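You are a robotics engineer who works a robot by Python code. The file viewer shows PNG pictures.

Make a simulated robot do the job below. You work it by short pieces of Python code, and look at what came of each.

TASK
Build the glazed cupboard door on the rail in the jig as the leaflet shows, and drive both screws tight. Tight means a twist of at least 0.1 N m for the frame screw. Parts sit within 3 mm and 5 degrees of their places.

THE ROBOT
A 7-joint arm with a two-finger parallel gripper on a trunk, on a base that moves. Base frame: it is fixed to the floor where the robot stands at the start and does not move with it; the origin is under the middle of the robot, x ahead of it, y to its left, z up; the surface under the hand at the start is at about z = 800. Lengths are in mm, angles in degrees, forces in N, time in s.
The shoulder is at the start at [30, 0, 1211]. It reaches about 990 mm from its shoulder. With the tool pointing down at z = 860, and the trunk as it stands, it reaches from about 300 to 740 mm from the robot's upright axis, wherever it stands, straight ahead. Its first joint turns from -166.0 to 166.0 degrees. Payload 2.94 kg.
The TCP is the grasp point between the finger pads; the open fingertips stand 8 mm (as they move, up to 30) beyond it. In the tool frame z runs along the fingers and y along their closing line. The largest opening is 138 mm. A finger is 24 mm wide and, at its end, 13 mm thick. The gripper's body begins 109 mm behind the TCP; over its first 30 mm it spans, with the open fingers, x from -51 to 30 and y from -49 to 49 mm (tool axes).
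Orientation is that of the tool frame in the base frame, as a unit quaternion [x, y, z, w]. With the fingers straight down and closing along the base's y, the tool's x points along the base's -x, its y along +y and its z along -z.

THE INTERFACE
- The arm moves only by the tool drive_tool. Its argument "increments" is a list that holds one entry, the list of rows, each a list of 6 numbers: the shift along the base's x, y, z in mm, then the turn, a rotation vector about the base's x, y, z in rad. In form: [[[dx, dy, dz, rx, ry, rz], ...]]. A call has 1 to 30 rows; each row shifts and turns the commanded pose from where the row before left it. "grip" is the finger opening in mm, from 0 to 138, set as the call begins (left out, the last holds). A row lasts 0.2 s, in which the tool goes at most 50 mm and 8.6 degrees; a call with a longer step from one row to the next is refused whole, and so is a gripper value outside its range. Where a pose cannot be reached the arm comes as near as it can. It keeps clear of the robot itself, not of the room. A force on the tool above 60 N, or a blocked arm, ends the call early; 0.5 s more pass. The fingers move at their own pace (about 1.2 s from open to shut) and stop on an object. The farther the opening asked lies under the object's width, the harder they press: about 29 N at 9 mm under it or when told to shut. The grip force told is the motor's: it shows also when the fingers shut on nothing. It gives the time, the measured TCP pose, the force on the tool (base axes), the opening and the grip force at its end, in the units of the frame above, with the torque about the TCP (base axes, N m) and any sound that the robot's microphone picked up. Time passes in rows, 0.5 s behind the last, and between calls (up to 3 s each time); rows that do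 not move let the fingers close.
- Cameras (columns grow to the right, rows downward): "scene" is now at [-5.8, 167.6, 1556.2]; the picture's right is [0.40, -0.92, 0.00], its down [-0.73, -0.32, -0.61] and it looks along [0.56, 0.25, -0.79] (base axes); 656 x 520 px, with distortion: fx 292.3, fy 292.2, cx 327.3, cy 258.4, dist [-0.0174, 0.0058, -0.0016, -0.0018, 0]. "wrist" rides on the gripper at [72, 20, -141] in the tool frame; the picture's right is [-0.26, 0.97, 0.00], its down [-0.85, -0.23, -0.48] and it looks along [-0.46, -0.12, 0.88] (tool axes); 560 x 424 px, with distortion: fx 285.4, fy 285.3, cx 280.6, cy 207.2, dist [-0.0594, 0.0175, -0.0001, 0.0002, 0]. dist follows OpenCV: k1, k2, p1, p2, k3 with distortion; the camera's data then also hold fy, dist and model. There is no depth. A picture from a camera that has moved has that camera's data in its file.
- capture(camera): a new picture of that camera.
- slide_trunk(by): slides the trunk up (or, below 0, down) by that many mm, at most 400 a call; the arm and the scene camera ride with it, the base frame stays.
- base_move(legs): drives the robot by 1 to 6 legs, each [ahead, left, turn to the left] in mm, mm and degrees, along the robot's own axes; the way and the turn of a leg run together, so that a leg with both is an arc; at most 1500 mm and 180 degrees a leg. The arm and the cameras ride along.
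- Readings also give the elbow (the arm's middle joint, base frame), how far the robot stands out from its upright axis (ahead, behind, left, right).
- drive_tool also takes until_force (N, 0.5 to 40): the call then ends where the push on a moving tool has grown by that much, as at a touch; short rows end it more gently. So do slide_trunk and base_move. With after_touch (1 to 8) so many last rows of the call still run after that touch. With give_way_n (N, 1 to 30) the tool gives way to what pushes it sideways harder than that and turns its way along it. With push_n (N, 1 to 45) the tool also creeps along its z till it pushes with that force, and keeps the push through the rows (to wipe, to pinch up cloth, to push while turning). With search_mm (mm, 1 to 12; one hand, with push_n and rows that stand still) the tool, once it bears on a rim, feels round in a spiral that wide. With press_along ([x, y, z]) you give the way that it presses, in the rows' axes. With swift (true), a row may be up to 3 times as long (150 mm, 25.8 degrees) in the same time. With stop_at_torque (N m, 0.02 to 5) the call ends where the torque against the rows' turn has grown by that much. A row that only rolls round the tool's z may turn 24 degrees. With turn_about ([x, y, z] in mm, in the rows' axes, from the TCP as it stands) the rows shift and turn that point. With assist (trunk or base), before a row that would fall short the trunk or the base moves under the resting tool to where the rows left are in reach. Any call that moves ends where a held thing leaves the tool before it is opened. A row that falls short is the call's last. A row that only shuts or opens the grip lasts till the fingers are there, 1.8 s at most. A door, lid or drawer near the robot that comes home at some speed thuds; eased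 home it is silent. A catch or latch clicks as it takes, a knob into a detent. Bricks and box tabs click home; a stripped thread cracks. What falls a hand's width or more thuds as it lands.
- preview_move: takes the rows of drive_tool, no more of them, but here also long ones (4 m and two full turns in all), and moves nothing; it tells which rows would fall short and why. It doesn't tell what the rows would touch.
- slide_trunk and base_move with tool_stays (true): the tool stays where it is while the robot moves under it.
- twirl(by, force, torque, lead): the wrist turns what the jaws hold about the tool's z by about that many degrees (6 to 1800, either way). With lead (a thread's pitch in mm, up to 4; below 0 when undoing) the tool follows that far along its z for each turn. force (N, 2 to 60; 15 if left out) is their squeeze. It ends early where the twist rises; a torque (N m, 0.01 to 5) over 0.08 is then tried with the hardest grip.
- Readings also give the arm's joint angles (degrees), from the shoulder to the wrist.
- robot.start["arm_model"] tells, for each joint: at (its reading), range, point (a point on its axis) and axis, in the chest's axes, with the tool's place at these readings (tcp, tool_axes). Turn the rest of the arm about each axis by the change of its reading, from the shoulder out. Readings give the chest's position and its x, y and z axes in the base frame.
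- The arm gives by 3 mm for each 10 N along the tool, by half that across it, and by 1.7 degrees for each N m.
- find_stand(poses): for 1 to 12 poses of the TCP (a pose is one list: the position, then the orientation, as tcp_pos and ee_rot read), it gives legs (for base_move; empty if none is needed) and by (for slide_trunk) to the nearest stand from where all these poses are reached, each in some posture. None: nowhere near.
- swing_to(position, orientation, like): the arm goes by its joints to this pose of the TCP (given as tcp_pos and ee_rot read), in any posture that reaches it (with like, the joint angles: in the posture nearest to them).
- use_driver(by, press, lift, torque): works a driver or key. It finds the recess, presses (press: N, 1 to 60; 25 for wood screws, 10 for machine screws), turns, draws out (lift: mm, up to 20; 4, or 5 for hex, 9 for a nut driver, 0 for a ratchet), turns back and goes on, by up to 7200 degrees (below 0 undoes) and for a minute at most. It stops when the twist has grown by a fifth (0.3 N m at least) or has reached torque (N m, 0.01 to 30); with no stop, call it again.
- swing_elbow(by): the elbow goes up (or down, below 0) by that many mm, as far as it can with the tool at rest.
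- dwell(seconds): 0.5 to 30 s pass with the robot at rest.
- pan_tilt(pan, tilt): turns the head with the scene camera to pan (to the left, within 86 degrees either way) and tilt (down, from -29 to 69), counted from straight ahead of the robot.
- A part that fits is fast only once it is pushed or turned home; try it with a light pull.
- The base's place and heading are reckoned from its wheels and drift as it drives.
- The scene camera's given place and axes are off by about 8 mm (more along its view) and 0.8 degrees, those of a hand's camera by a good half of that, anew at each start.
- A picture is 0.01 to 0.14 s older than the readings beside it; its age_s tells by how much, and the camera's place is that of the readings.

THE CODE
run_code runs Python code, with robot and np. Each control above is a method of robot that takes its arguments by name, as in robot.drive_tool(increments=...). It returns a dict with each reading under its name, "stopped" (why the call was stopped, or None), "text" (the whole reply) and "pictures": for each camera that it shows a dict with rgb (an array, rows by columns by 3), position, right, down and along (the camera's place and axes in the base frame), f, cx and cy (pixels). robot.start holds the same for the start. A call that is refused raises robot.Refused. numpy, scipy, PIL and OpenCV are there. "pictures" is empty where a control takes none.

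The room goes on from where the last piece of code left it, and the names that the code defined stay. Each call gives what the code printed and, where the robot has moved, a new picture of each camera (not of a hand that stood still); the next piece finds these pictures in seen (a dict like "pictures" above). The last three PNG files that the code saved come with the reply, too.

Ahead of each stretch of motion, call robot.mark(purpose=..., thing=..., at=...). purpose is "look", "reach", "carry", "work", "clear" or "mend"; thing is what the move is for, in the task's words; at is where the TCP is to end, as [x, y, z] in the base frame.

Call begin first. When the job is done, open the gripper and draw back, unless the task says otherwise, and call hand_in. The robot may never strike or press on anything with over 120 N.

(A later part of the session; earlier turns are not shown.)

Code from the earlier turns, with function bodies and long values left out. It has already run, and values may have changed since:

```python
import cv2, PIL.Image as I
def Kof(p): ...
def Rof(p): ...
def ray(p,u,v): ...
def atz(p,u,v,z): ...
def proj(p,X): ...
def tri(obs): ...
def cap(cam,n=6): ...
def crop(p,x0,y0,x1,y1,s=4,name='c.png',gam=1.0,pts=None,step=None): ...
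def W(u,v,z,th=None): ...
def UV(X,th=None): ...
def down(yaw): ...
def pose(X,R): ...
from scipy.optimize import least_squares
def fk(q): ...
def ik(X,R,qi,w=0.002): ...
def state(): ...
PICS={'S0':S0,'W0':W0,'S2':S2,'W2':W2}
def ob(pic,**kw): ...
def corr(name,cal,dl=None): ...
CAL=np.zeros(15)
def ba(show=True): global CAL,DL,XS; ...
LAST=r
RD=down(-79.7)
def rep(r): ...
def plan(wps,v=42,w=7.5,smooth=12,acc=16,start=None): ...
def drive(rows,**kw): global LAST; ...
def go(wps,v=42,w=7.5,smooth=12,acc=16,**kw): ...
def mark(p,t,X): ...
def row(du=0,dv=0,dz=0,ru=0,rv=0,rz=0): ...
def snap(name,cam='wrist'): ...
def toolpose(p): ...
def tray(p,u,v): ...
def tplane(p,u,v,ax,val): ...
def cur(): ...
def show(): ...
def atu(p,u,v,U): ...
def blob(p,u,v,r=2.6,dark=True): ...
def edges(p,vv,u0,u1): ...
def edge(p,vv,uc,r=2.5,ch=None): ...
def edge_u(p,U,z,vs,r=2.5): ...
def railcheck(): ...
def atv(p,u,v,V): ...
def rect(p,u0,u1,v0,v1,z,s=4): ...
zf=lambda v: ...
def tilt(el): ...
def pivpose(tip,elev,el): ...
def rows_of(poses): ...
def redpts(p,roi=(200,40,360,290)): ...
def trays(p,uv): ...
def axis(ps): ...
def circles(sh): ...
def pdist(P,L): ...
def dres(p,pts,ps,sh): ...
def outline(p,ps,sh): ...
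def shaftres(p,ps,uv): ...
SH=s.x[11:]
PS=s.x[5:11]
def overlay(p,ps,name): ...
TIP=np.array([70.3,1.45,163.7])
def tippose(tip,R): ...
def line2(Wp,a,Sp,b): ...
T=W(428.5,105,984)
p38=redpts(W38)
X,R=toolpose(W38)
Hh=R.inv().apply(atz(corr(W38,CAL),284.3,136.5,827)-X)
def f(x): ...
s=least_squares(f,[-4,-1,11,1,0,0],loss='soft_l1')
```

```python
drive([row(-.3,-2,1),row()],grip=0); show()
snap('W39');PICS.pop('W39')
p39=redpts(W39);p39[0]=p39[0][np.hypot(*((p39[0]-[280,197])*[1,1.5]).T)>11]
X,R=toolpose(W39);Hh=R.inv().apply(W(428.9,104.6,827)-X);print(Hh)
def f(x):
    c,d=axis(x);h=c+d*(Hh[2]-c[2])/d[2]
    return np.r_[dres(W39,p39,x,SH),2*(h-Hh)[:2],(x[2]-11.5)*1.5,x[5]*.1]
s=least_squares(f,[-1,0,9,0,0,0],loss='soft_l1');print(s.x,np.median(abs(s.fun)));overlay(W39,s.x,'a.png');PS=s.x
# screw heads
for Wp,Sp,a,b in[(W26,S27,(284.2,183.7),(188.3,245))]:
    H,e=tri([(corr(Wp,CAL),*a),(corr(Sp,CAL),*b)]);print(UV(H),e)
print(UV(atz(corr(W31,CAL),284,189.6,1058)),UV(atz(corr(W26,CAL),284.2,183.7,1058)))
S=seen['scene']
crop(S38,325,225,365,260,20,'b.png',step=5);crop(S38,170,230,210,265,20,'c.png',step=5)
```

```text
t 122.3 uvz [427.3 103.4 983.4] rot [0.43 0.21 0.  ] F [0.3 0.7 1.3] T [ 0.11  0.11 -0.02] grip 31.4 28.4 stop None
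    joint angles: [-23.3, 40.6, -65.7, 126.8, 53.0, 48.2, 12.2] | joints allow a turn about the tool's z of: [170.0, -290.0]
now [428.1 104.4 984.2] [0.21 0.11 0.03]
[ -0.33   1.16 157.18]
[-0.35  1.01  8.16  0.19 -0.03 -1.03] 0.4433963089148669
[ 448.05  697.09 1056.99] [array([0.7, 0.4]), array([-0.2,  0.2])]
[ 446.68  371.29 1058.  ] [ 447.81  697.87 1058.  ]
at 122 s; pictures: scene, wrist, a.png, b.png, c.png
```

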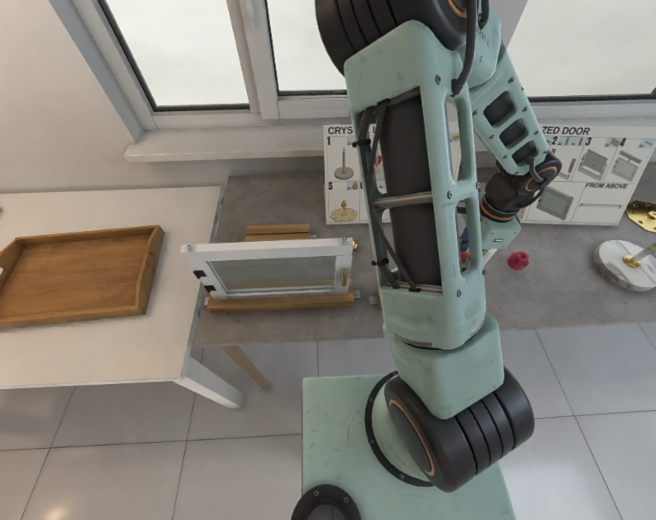

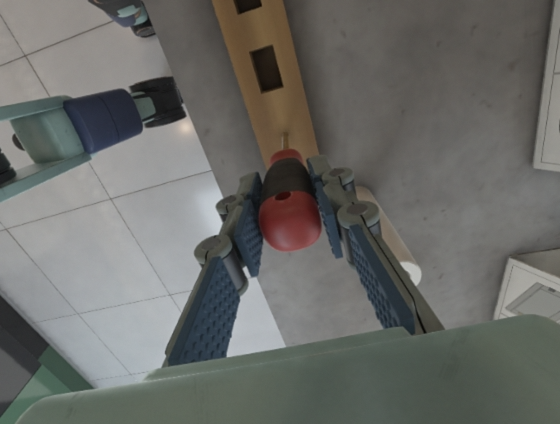

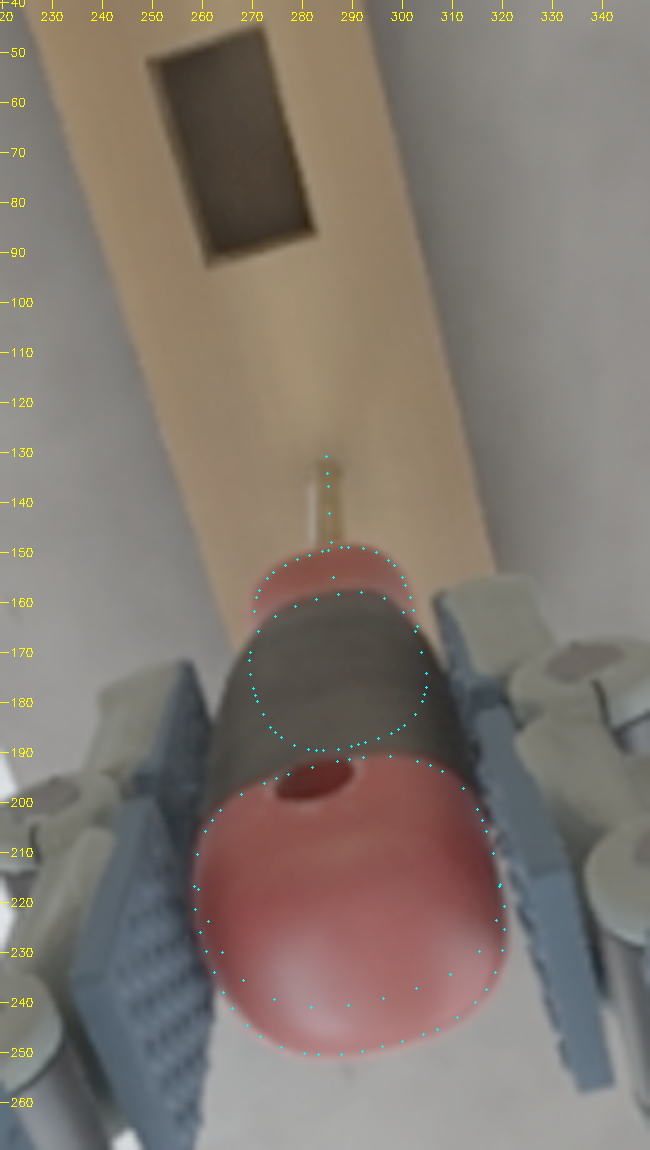

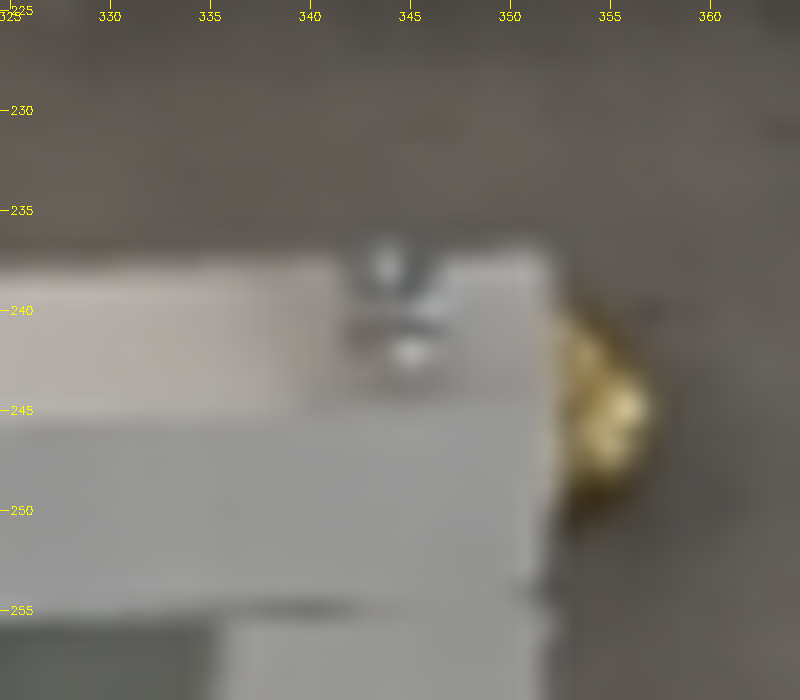

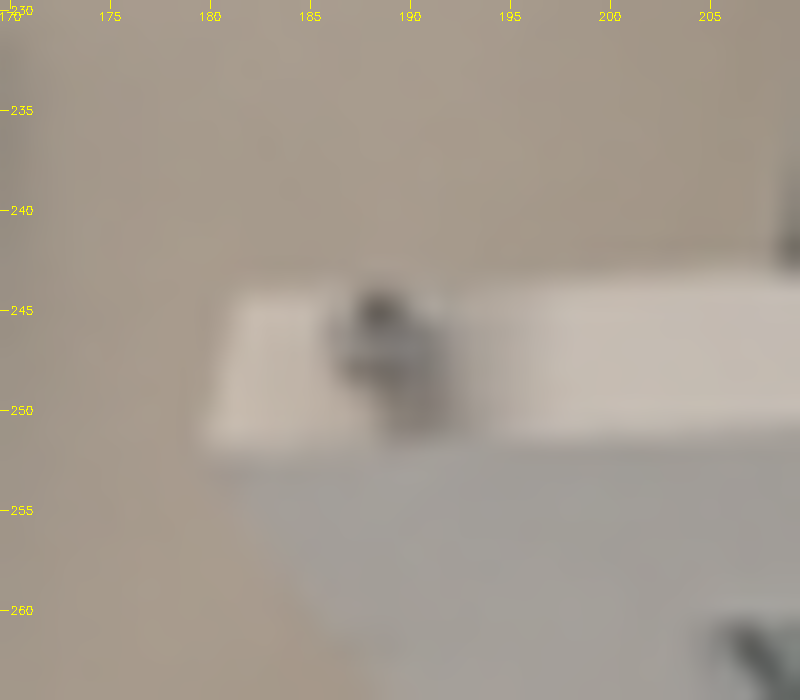

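```python
TIP=np.array([0,1,176.])
T,_=tippose((447.8,697.5,1070),RD)
mark('carry','screwdriver',T)
X,R=cur();a=UV(X)
rows=[row(dz=5),row(dz=9),row(dz=12)]
rows+=plan([(W(a[0],a[1],1060),RD),(W(470,250,1270),RD),(W(452,620,1270),RD),(T+[0,0,18],RD),(T,RD)],v=45,acc=15,smooth=12,start=(X+[0,0,26],R))
print(len(rows),robot.preview_move(increments=[rows])['text'])
drive(rows); show()
snap('W40');snap('S40','scene');crop(W40,255,100,315,160,14,'a.png',gam=.8,step=5);crop(S40,150,200,220,265,14,'b.png',step=5)
for k in ('W40','S40'): PICS.pop(k,None)
print(LAST['chest position'])
```

```text
24 every row is in reach
t 127.4 uvz [ 444.9  698.5 1246.7] rot [-0.01 -0.16 -0.07] F [ 0.1 -0.7 -1.5] T [-0.01  0.01 -0.02] grip 31.4 29.4 stop None
    joint angles: [-93.5, 50.8, -89.5, 74.0, 51.8, 99.5, 106.1] | joints allow a turn about the tool's z of: [70.0, -310.0]
now [ 447.   698.5 1246.1] [-0.01 -0.2   0.08]
[22.0, 305.2, 1213.2]
at 127 s; pictures: scene, wrist, a.png, b.png
```

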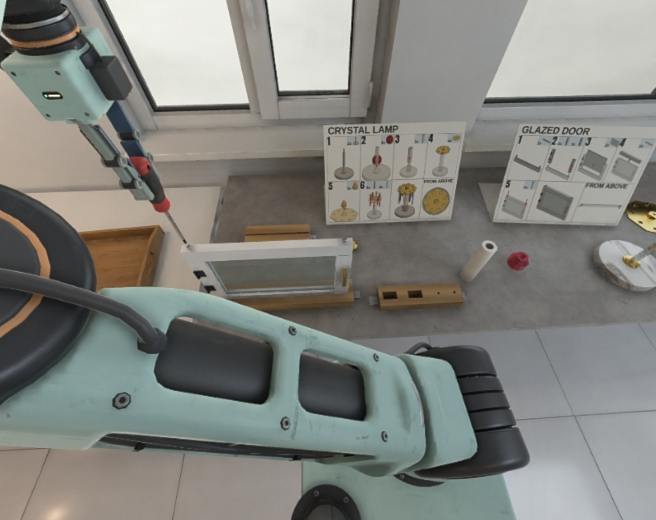

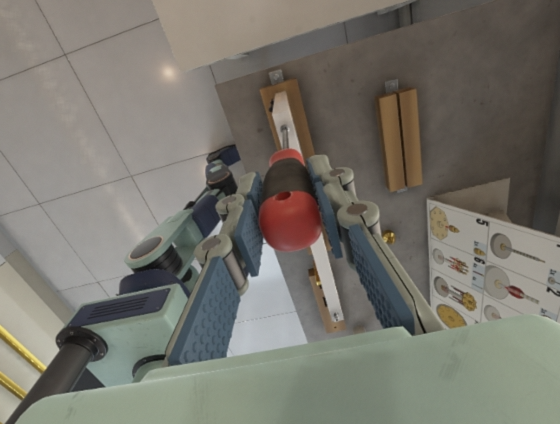

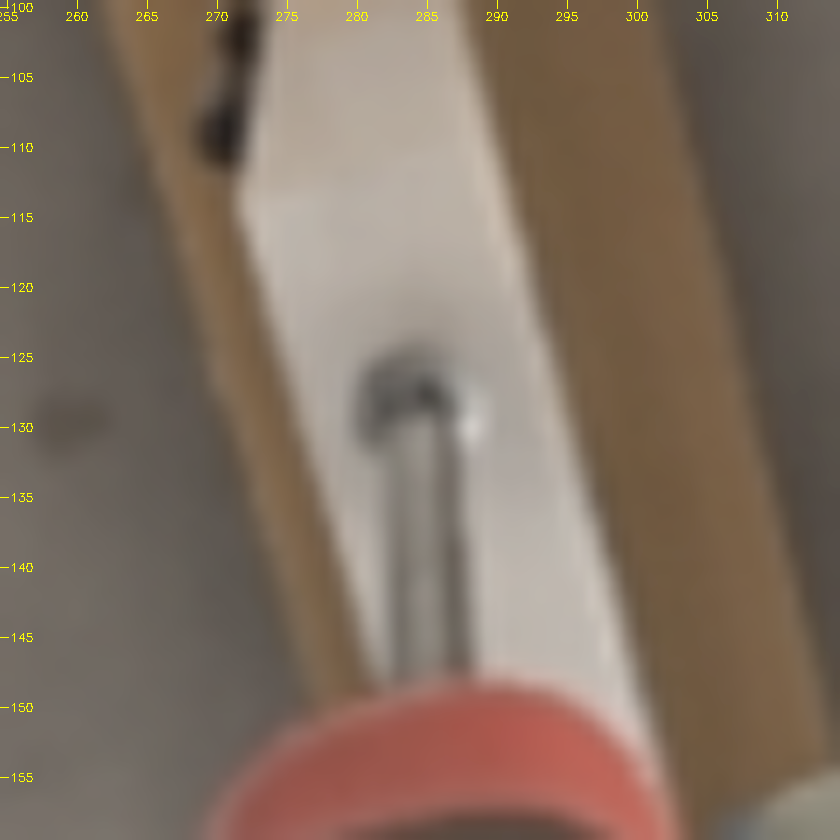

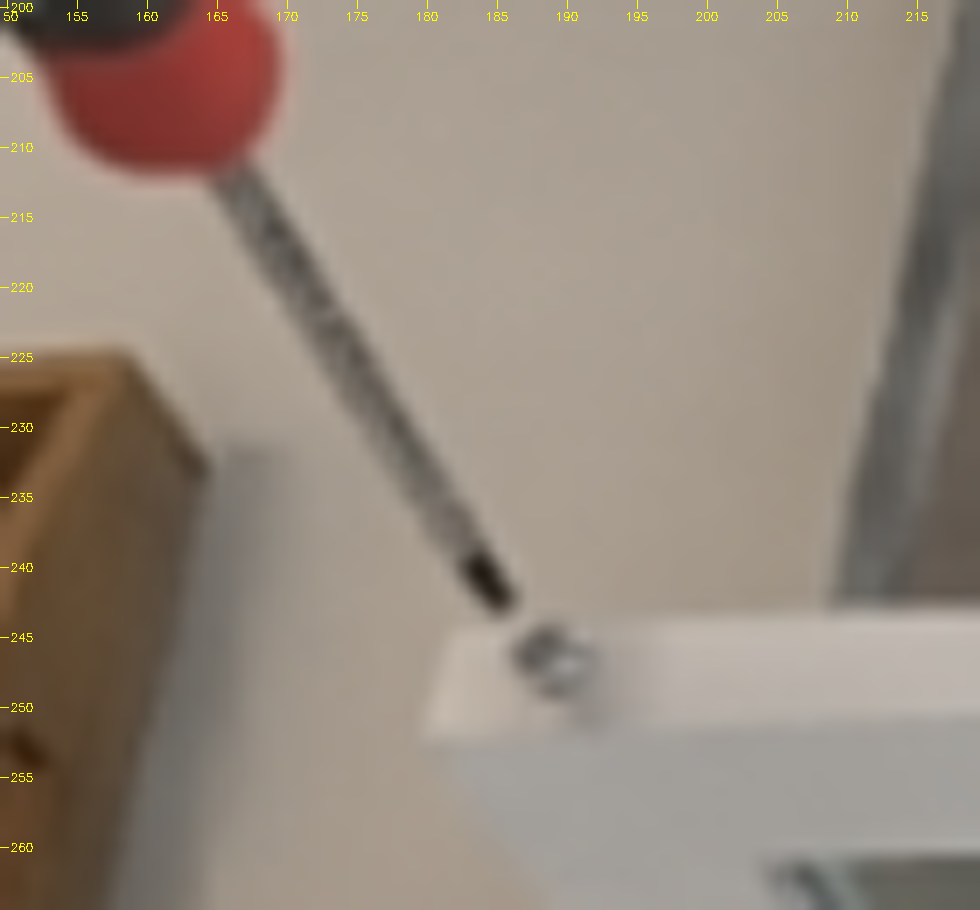

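```python
L=line2(W40,[(284.7,131),(285.4,147)],S40,[(166,212.3),(184.3,241)])
print(L(1058),L(1068),L(1160))
Cs,Cw=corr(S40,CAL),corr(W40,CAL)
print('tip',atu(Cs,185.7,243.3,L(1066)[0]))
H,e=tri([(Cw,284.5,129.2),(Cs,188.6,245.9)]);print('head',UV(H),e,atu(Cs,188.6,245.9,448),UV(atz(Cw,284.5,129.2,1057.5)))
print(proj(Cs,W(448.05,697.1,1057)))
```

```text
[ 448.67  699.83 1058.  ] [ 448.56  699.54 1068.  ] [ 447.62  696.92 1160.  ]
tip [ 448.58  699.78 1064.05]
head [ 447.94  697.05 1055.65] [array([0., 0.]), array([-0.,  0.])] [ 448.    697.04 1055.62] [ 448.    697.48 1057.5 ]
[[188.31 245.49]]
at 127 s; pictures: none, as the robot has not moved
```

```python
TIP=np.array([1.2,1,181.5])
drive([row(-.4,-2.1,-2)]); show()
snap('W41');snap('S41','scene');crop(W41,255,100,315,160,14,'a.png',gam=.8,step=5);crop(S41,150,200,220,265,14,'b.png',step=5)
for k in ('W41','S41'): PICS.pop(k,None)
X,R=cur();print(UV(X+R.apply(TIP)))
```

```text
t 128.0 uvz [ 446.7  693.7 1245.5] rot [-0.01 -0.16 -0.07] F [ 0.8 -0.5 -1. ] T [-0.03 -0.03  0.04] grip 31.4 29.1 stop None
    joint angles: [-93.7, 50.7, -89.6, 74.7, 51.6, 99.1, 105.6] | joints allow a turn about the tool's z of: [70.0, -310.0]
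now [ 447.2  694.6 1244.6] [-0.01 -0.16  0.09]
[ 448.75  695.78 1063.06]
at 128 s; pictures: scene, wrist, a.png, b.png
```

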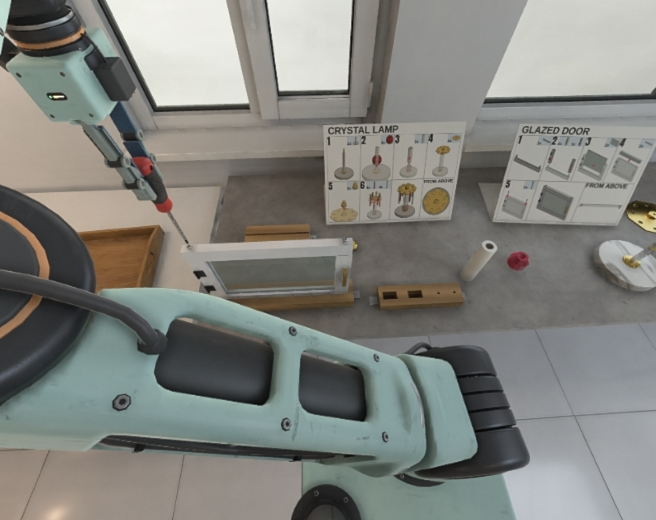

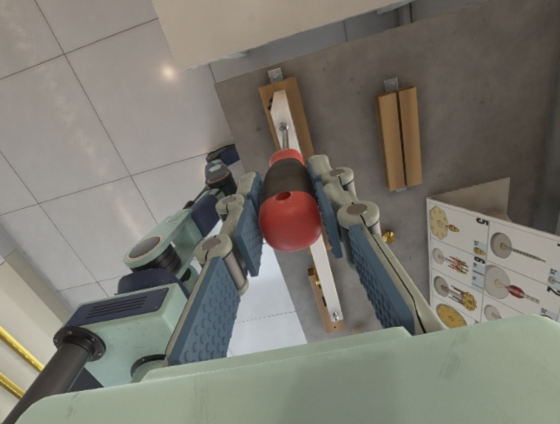

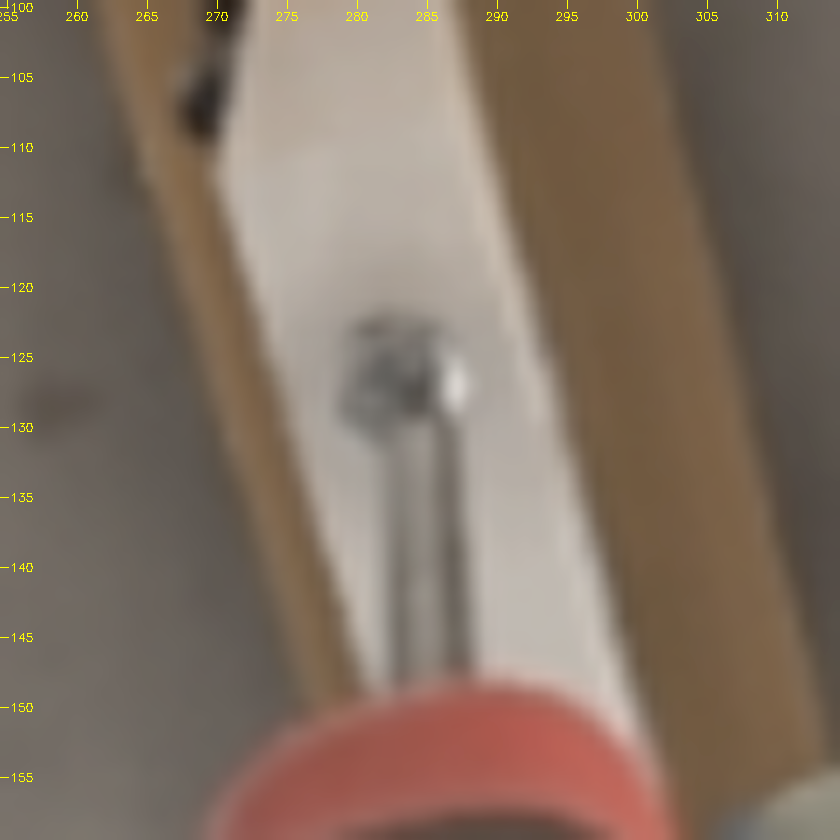

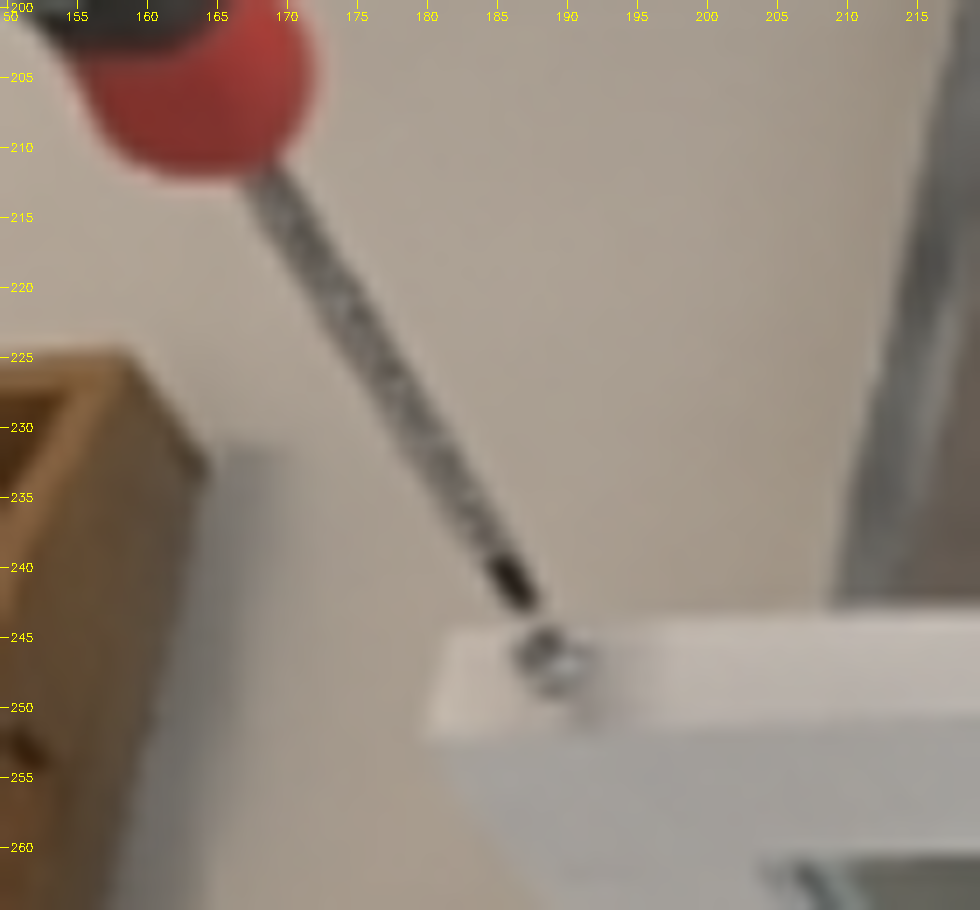

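```python
mark('work','frame screw',W(447.5,696,1232))
LAST=robot.use_driver(by=1800,press=10,lift=4,torque=0.2);rep(LAST);show()
snap('W42');snap('S42','scene');crop(W42,245,90,325,170,10,'a.png',gam=.8,step=5);crop(S42,150,200,220,265,14,'b.png',step=5)
for k in ('W42','S42'): PICS.pop(k,None)
X,R=cur();print(UV(X+R.apply(TIP)),UV(R.apply([0,0,1])))
```

```text
t 189.7 uvz [ 445.4  697.  1238.2] rot [ -0.6   -0.19 -33.4 ] F [ 0.2  0.6 -0.3] T [-0.01  0.01 -0.01] grip 31.4 28.5 stop None
    joint angles: [-85.7, 33.3, -57.7, 74.5, 27.2, 86.8, 154.1] | turned: 686.0
now [ 447.   697.9 1238.3] [ -0.53  -0.09 -33.25]
[ 448.32  696.75 1056.82] [-0.   -0.01 -1.  ]
at 190 s; pictures: scene, wrist, a.png, b.png
```

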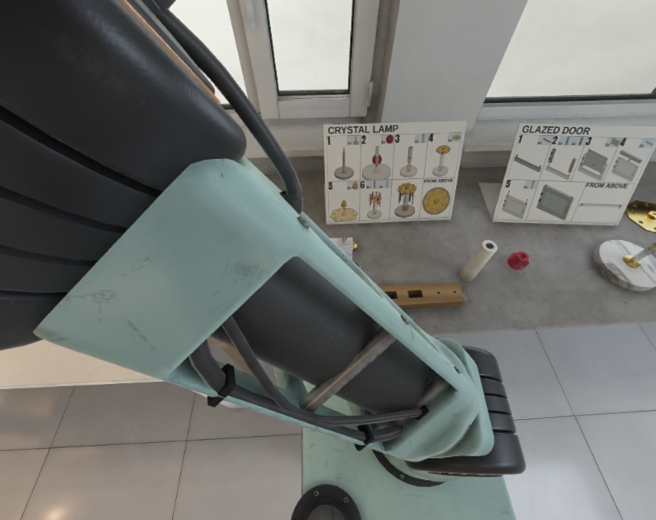

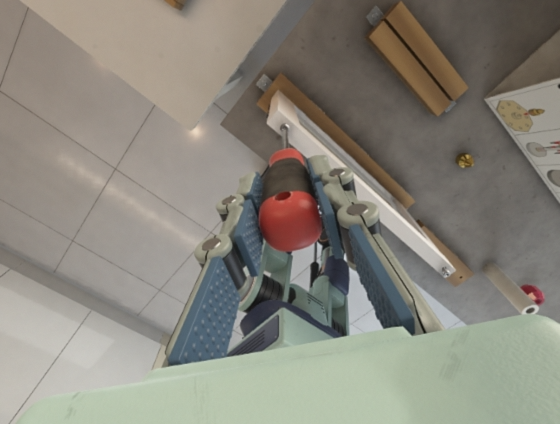

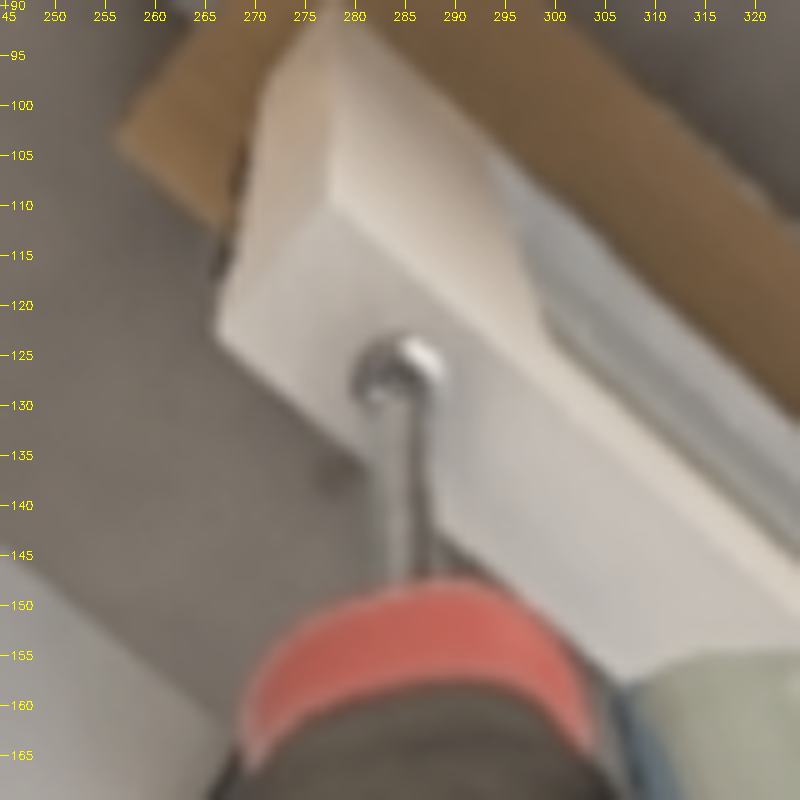

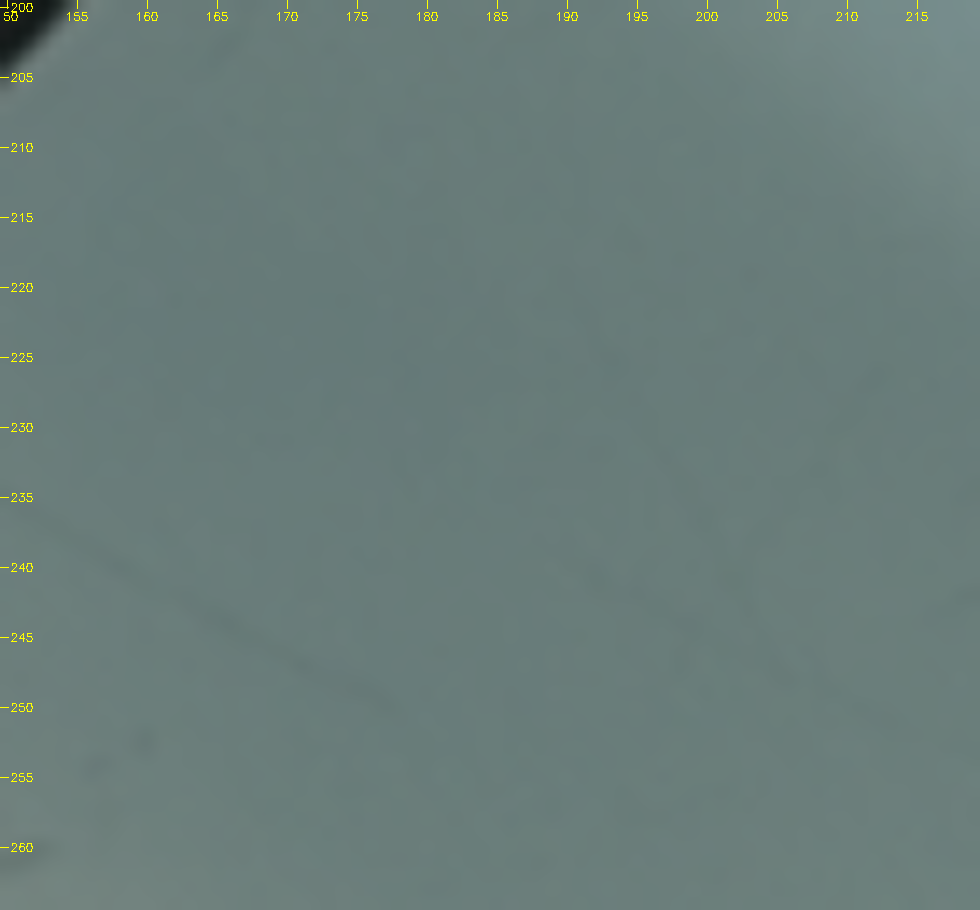

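```python
def drv(by=1800,torque=.2,press=10):
    global LAST
    LAST=robot.use_driver(by=by,press=press,lift=4,torque=torque);rep(LAST);show()
    Wp=cap('wrist');Sp=cap('scene');crop(Wp,245,90,325,170,10,'a.png',gam=.8,step=5)
    X,R=cur();t=X+R.apply(TIP);print('tip',UV(t),UV(R.apply([0,0,57.3])))
    u,v=proj(corr(Sp,CAL),t)[0].astype(int);crop(Sp,u-35,v-45,u+35,v+20,12,'b.png',step=5);return Wp,Sp
W43,S43=drv()
```

```text
t 224.2 uvz [ 446.   697.5 1231.6] rot [-0.64 -0.37 67.88] F [ 0.6 -0.3  0.1] T [-0.09  0.07  0.01] grip 31.4 28.5 stop the twist has grown
    joint angles: [-61.7, 23.7, -16.3, 76.6, 5.8, 80.3, 67.7] | turned: 701.0 | stopped: the twist has grown
now [ 446.9  696.6 1231.4] [-0.77 -0.52 67.97]
tip [ 448.73  696.99 1049.92] [  0.81  -0.32 -57.29]
at 224 s; pictures: scene, wrist, a.png, b.png
```

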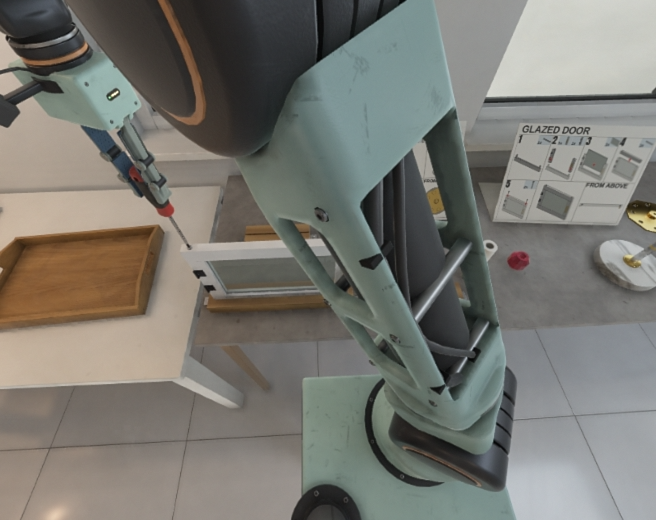

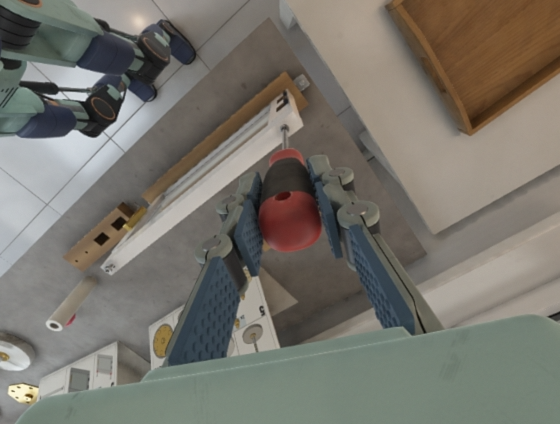

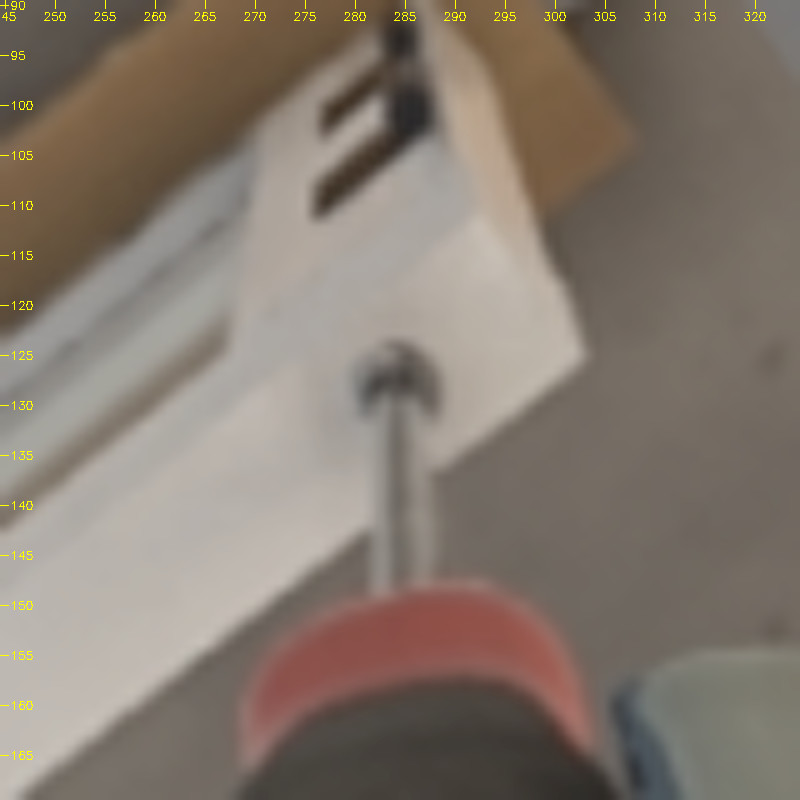

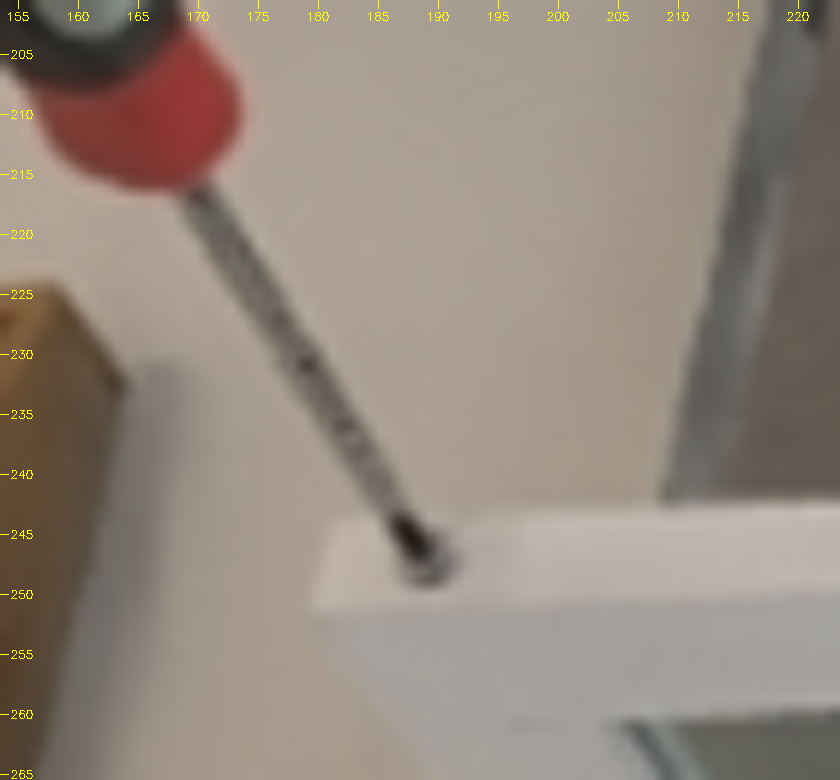

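```python
def checktight():
    X,R=cur()
    drive([row()]*3+[row(rz=-1.5)]*12,push_n=10,stop_at_torque=.17,turn_about=[float(a) for a in R.apply(TIP)]); show()
    X,R=cur();print('tip',UV(X+R.apply(TIP)))
checktight()
```

```text
t 226.6 uvz [ 445.5  696.4 1230.2] rot [-0.97 -0.34 60.36] F [ 0.  -0.3  0. ] T [-0.03  0.1  -0.01] grip 31.4 28.8 stop stopped in row 10: the torque grew by the amount asked; the commanded pose is now the measured one
    joint angles: [-62.5, 24.1, -17.3, 76.1, 6.1, 80.7, 75.0] | joints allow a turn about the tool's z of: [130.0, -260.0] | stopped in row 10: the torque grew by the amount asked; the commanded pose is now the measured one
now [ 446.   697.8 1230.4] [-1.02 -0.33 60.4 ]
tip [ 447.83  697.08 1048.95]
at 227 s; pictures: scene, wrist
```

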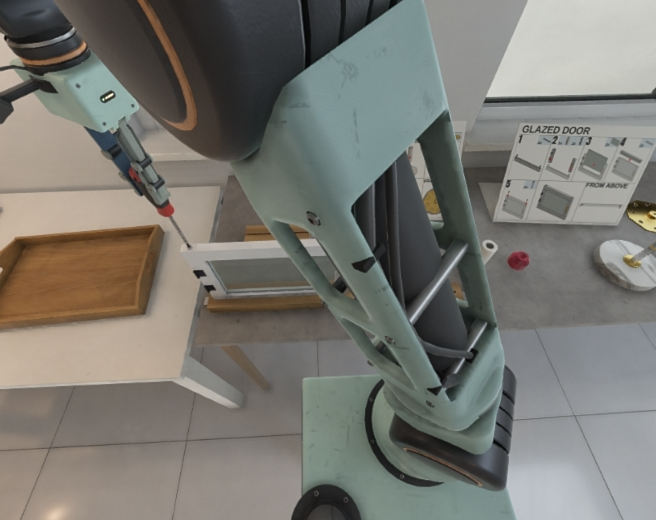

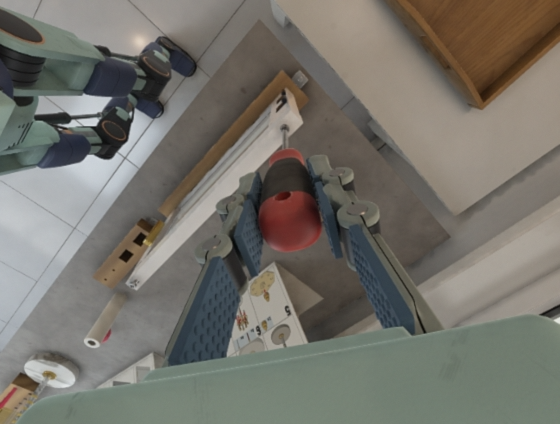

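```python
X,R=cur()
T,_=tippose((447.8,373,1067),RD)
mark('carry','screwdriver',T)
wps=[(X+[0,0,40],R),(T+[0,0,22],RD),(T,RD)]
rows=[row(dz=5)]+plan(wps,v=42,acc=13,smooth=8,start=(X+[0,0,5],R))
print(robot.preview_move(increments=[rows])['text'])
drive(rows); show()
W44=cap('wrist');S44=cap('scene');crop(W44,255,100,315,160,14,'a.png',gam=.8,step=5);crop(S44,315,195,385,260,14,'b.png',step=5)
X,R=cur();print(UV(X+R.apply(TIP)))
```

```text
every row is in reach
t 231.2 uvz [ 445.3  371.3 1250.9] rot [ 0.15 -0.18  0.16] F [ 0.4 -0.3 -0.9] T [-0.03  0.01 -0.04] grip 31.4 28.6 stop None
    joint angles: [-96.5, 35.6, -113.7, 109.5, 32.3, 86.9, 66.0] | joints allow a turn about the tool's z of: [130.0, 0.0]
now [ 444.4  371.3 1250.4] [-0.13 -0.22  0.05]
[ 446.08  372.06 1068.89]
at 231 s; pictures: scene, wrist, a.png, b.png
```

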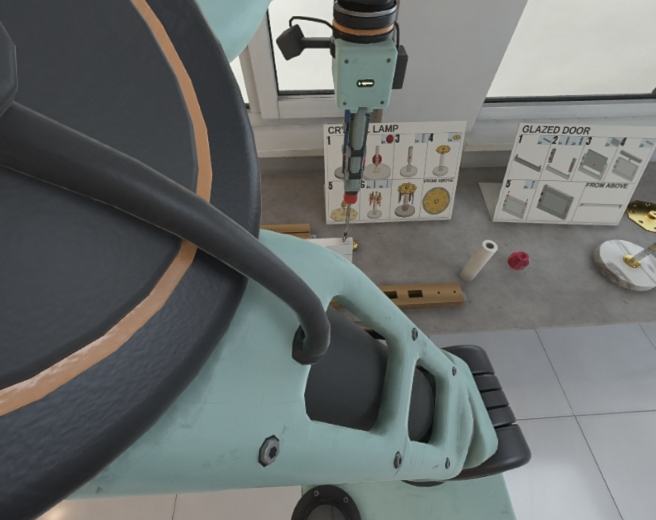

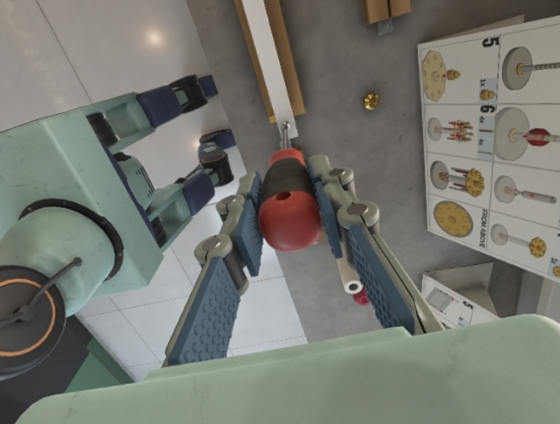

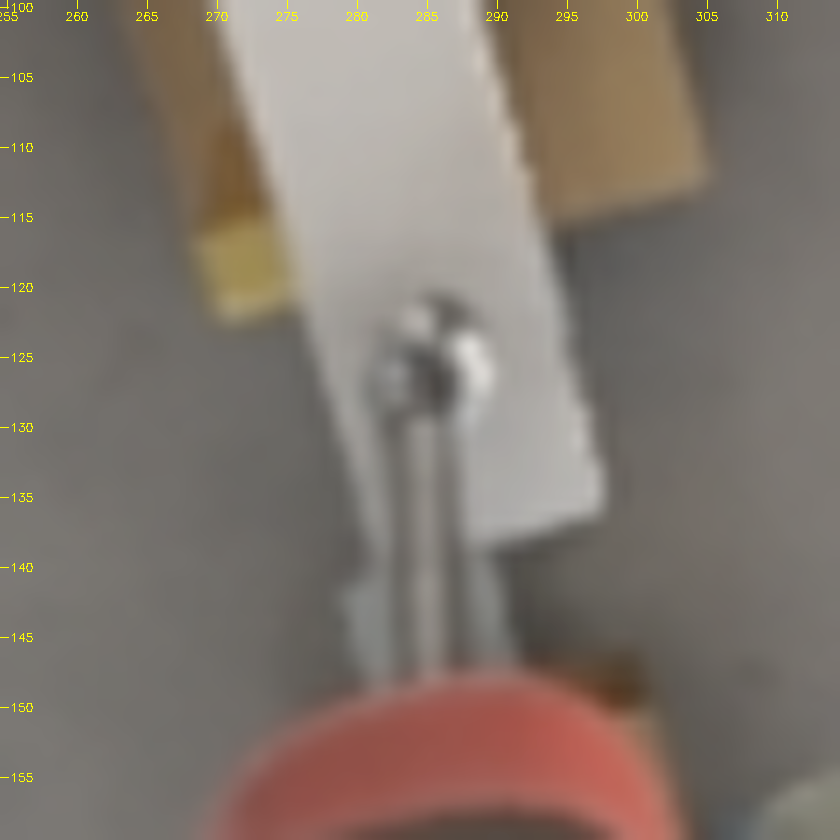

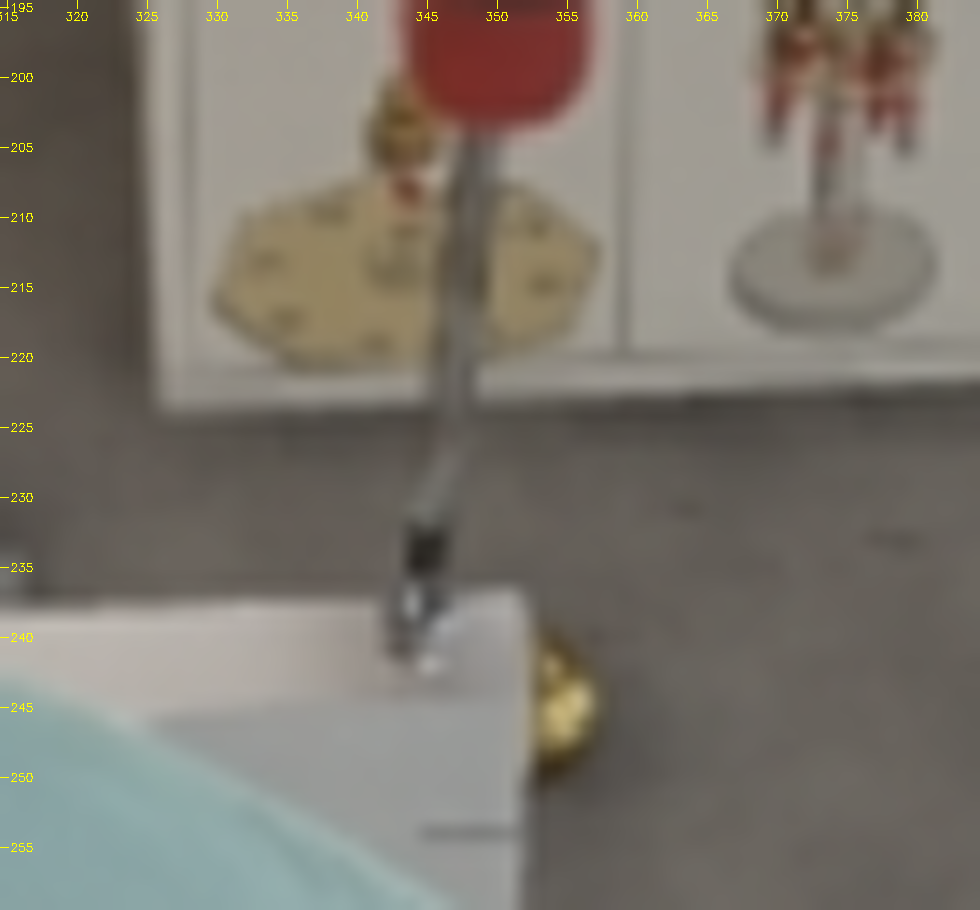

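```python
print('elbow',UV(LAST['elbow']),'cam',UV(S44['position']))
print(robot.preview_move(increments=[[row(rz=20)]*10])['text'])
print(robot.preview_move(increments=[[row(rz=-20)]*7])['text'])
print(robot.preview_move(increments=[[row(1,0,-4)]+[row(rz=20)]*10])['text'])
Cs,Cw=corr(S44,CAL),corr(W44,CAL)
L=line2(W44,[(284.7,131),(285.3,147)],S44,[(348.6,205),(344.9,233.5)])
print(L(1058),L(1068),L(1160))
H,e=tri([(Cw,285.4,126.3),(Cs,344.4,237.8)]);print('head',UV(H),e)
```

```text
elbow [ 114.49  496.33 1510.4 ] cam [  73.53  427.54 1550.2 ]
every row is in reach
would fall short: row 7 (row 7: joint 6, 7 at its end (1 is at the shoulder); short by 1.0 mm and 4.0 degrees; another posture of the arm reaches the last pose; with assist the robot looks for a place from which the rows are in reach)
every row is in reach
[ 446.44  373.28 1058.  ] [ 446.31  372.98 1068.  ] [ 445.1   370.19 1160.  ]
head [ 447.33  372.83 1062.06] [array([-0., -0.]), array([ 0., -0.])]
at 231 s; pictures: scene, wrist
```

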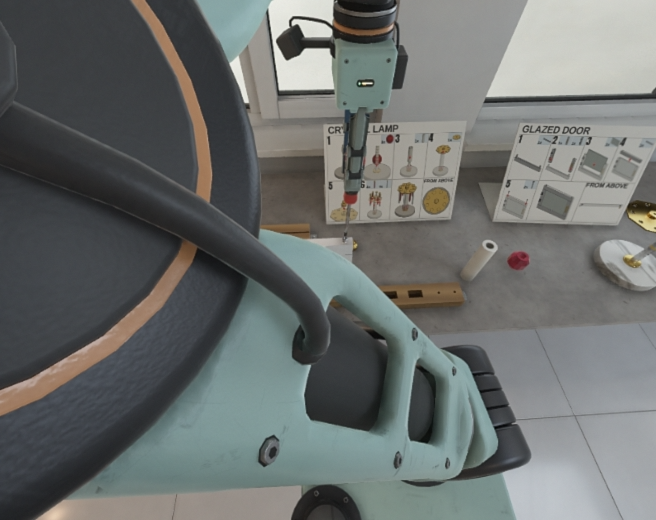

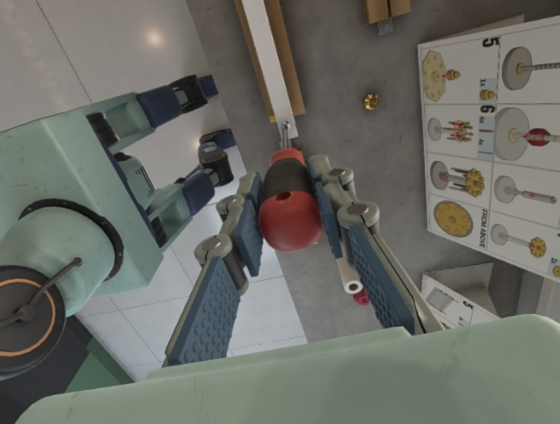

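```python
X,R=cur()
mark('reach','frame screw',X)
LAST=robot.swing_elbow(by=-70);rep(LAST);show();print('elbow',UV(LAST['elbow']))
W45=cap('wrist');S45=cap('scene');crop(W45,255,100,315,160,14,'a.png',gam=.8,step=5);crop(S45,315,195,385,260,14,'b.png',step=5)
X,R=cur();print(UV(X+R.apply(TIP)))
```

```text
t 232.2 uvz [ 445.7  371.7 1250.5] rot [ 0.06 -0.25  0.16] F [-0.5  0.5 -1.1] T [-0.02  0.    0.  ] grip 31.4 28.1 stop None
    joint angles: [-84.9, 52.1, -118.8, 109.5, 44.6, 98.5, 51.2]
now [ 446.8  371.4 1248.8] [-0.03 -0.3   0.13]
elbow [ 160.43  564.   1441.  ]
[ 448.77  372.51 1067.35]
at 232 s; pictures: scene, wrist, a.png, b.png
```

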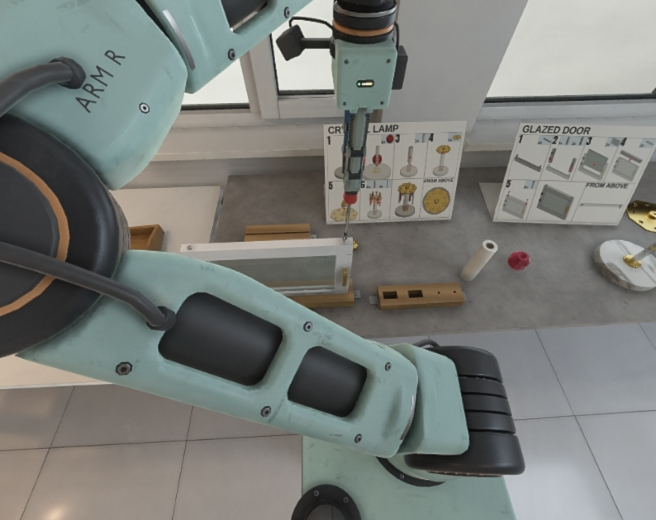

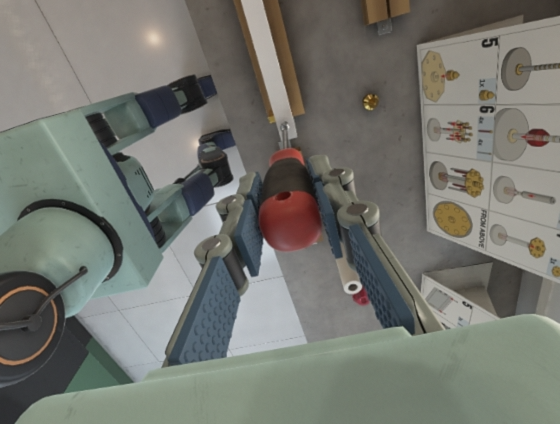

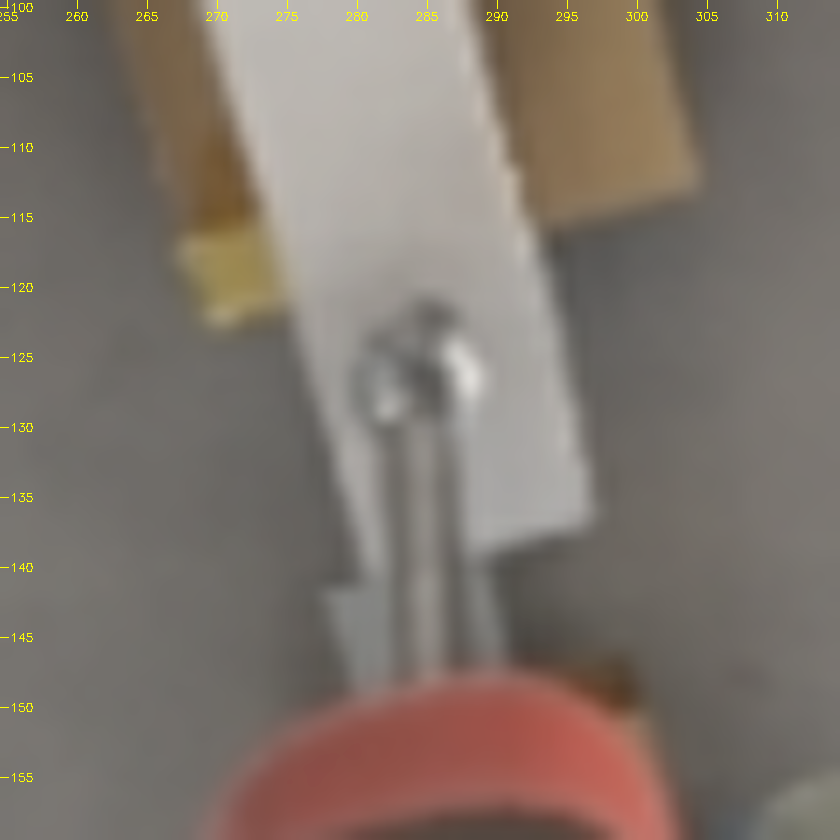

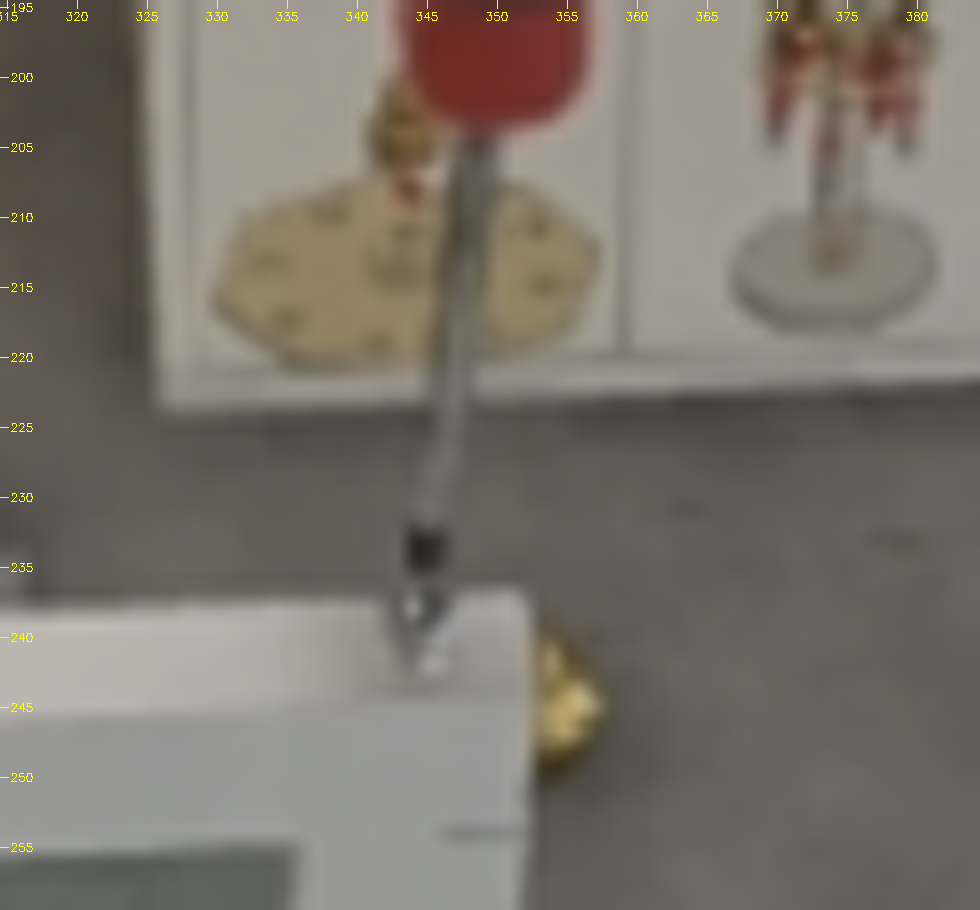

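```python
X,R=cur()
mark('mend','frame screw',X+W(-4.3,-1.2,-13.5))
drive([row(-7,-2,0),row(-4.5,-1.5,-2),row(dz=-6),row(dz=-5.5)]+[row(1.8,.58,0)]*4,until_force=2.5);show()
W46=cap('wrist');S46=cap('scene');crop(W46,255,100,315,160,14,'a.png',gam=.8,step=5);crop(S46,315,195,385,260,14,'b.png',step=5)
X,R=cur();print(UV(X+R.apply(TIP)))
```

```text
t 234.4 uvz [ 442.3  369.5 1235.7] rot [ 0.15 -0.18  0.16] F [-0.8  0.1 -1.3] T [-0.01  0.02 -0.03] grip 31.4 29.3 stop None
    joint angles: [-85.5, 52.6, -118.2, 112.1, 45.0, 96.7, 50.5] | joints allow a turn about the tool's z of: [130.0, -70.0]
now [ 442.5  369.3 1235.7] [-0.1  -0.2   0.09]
[ 444.17  370.21 1054.16]
at 234 s; pictures: scene, wrist, a.png, b.png
```

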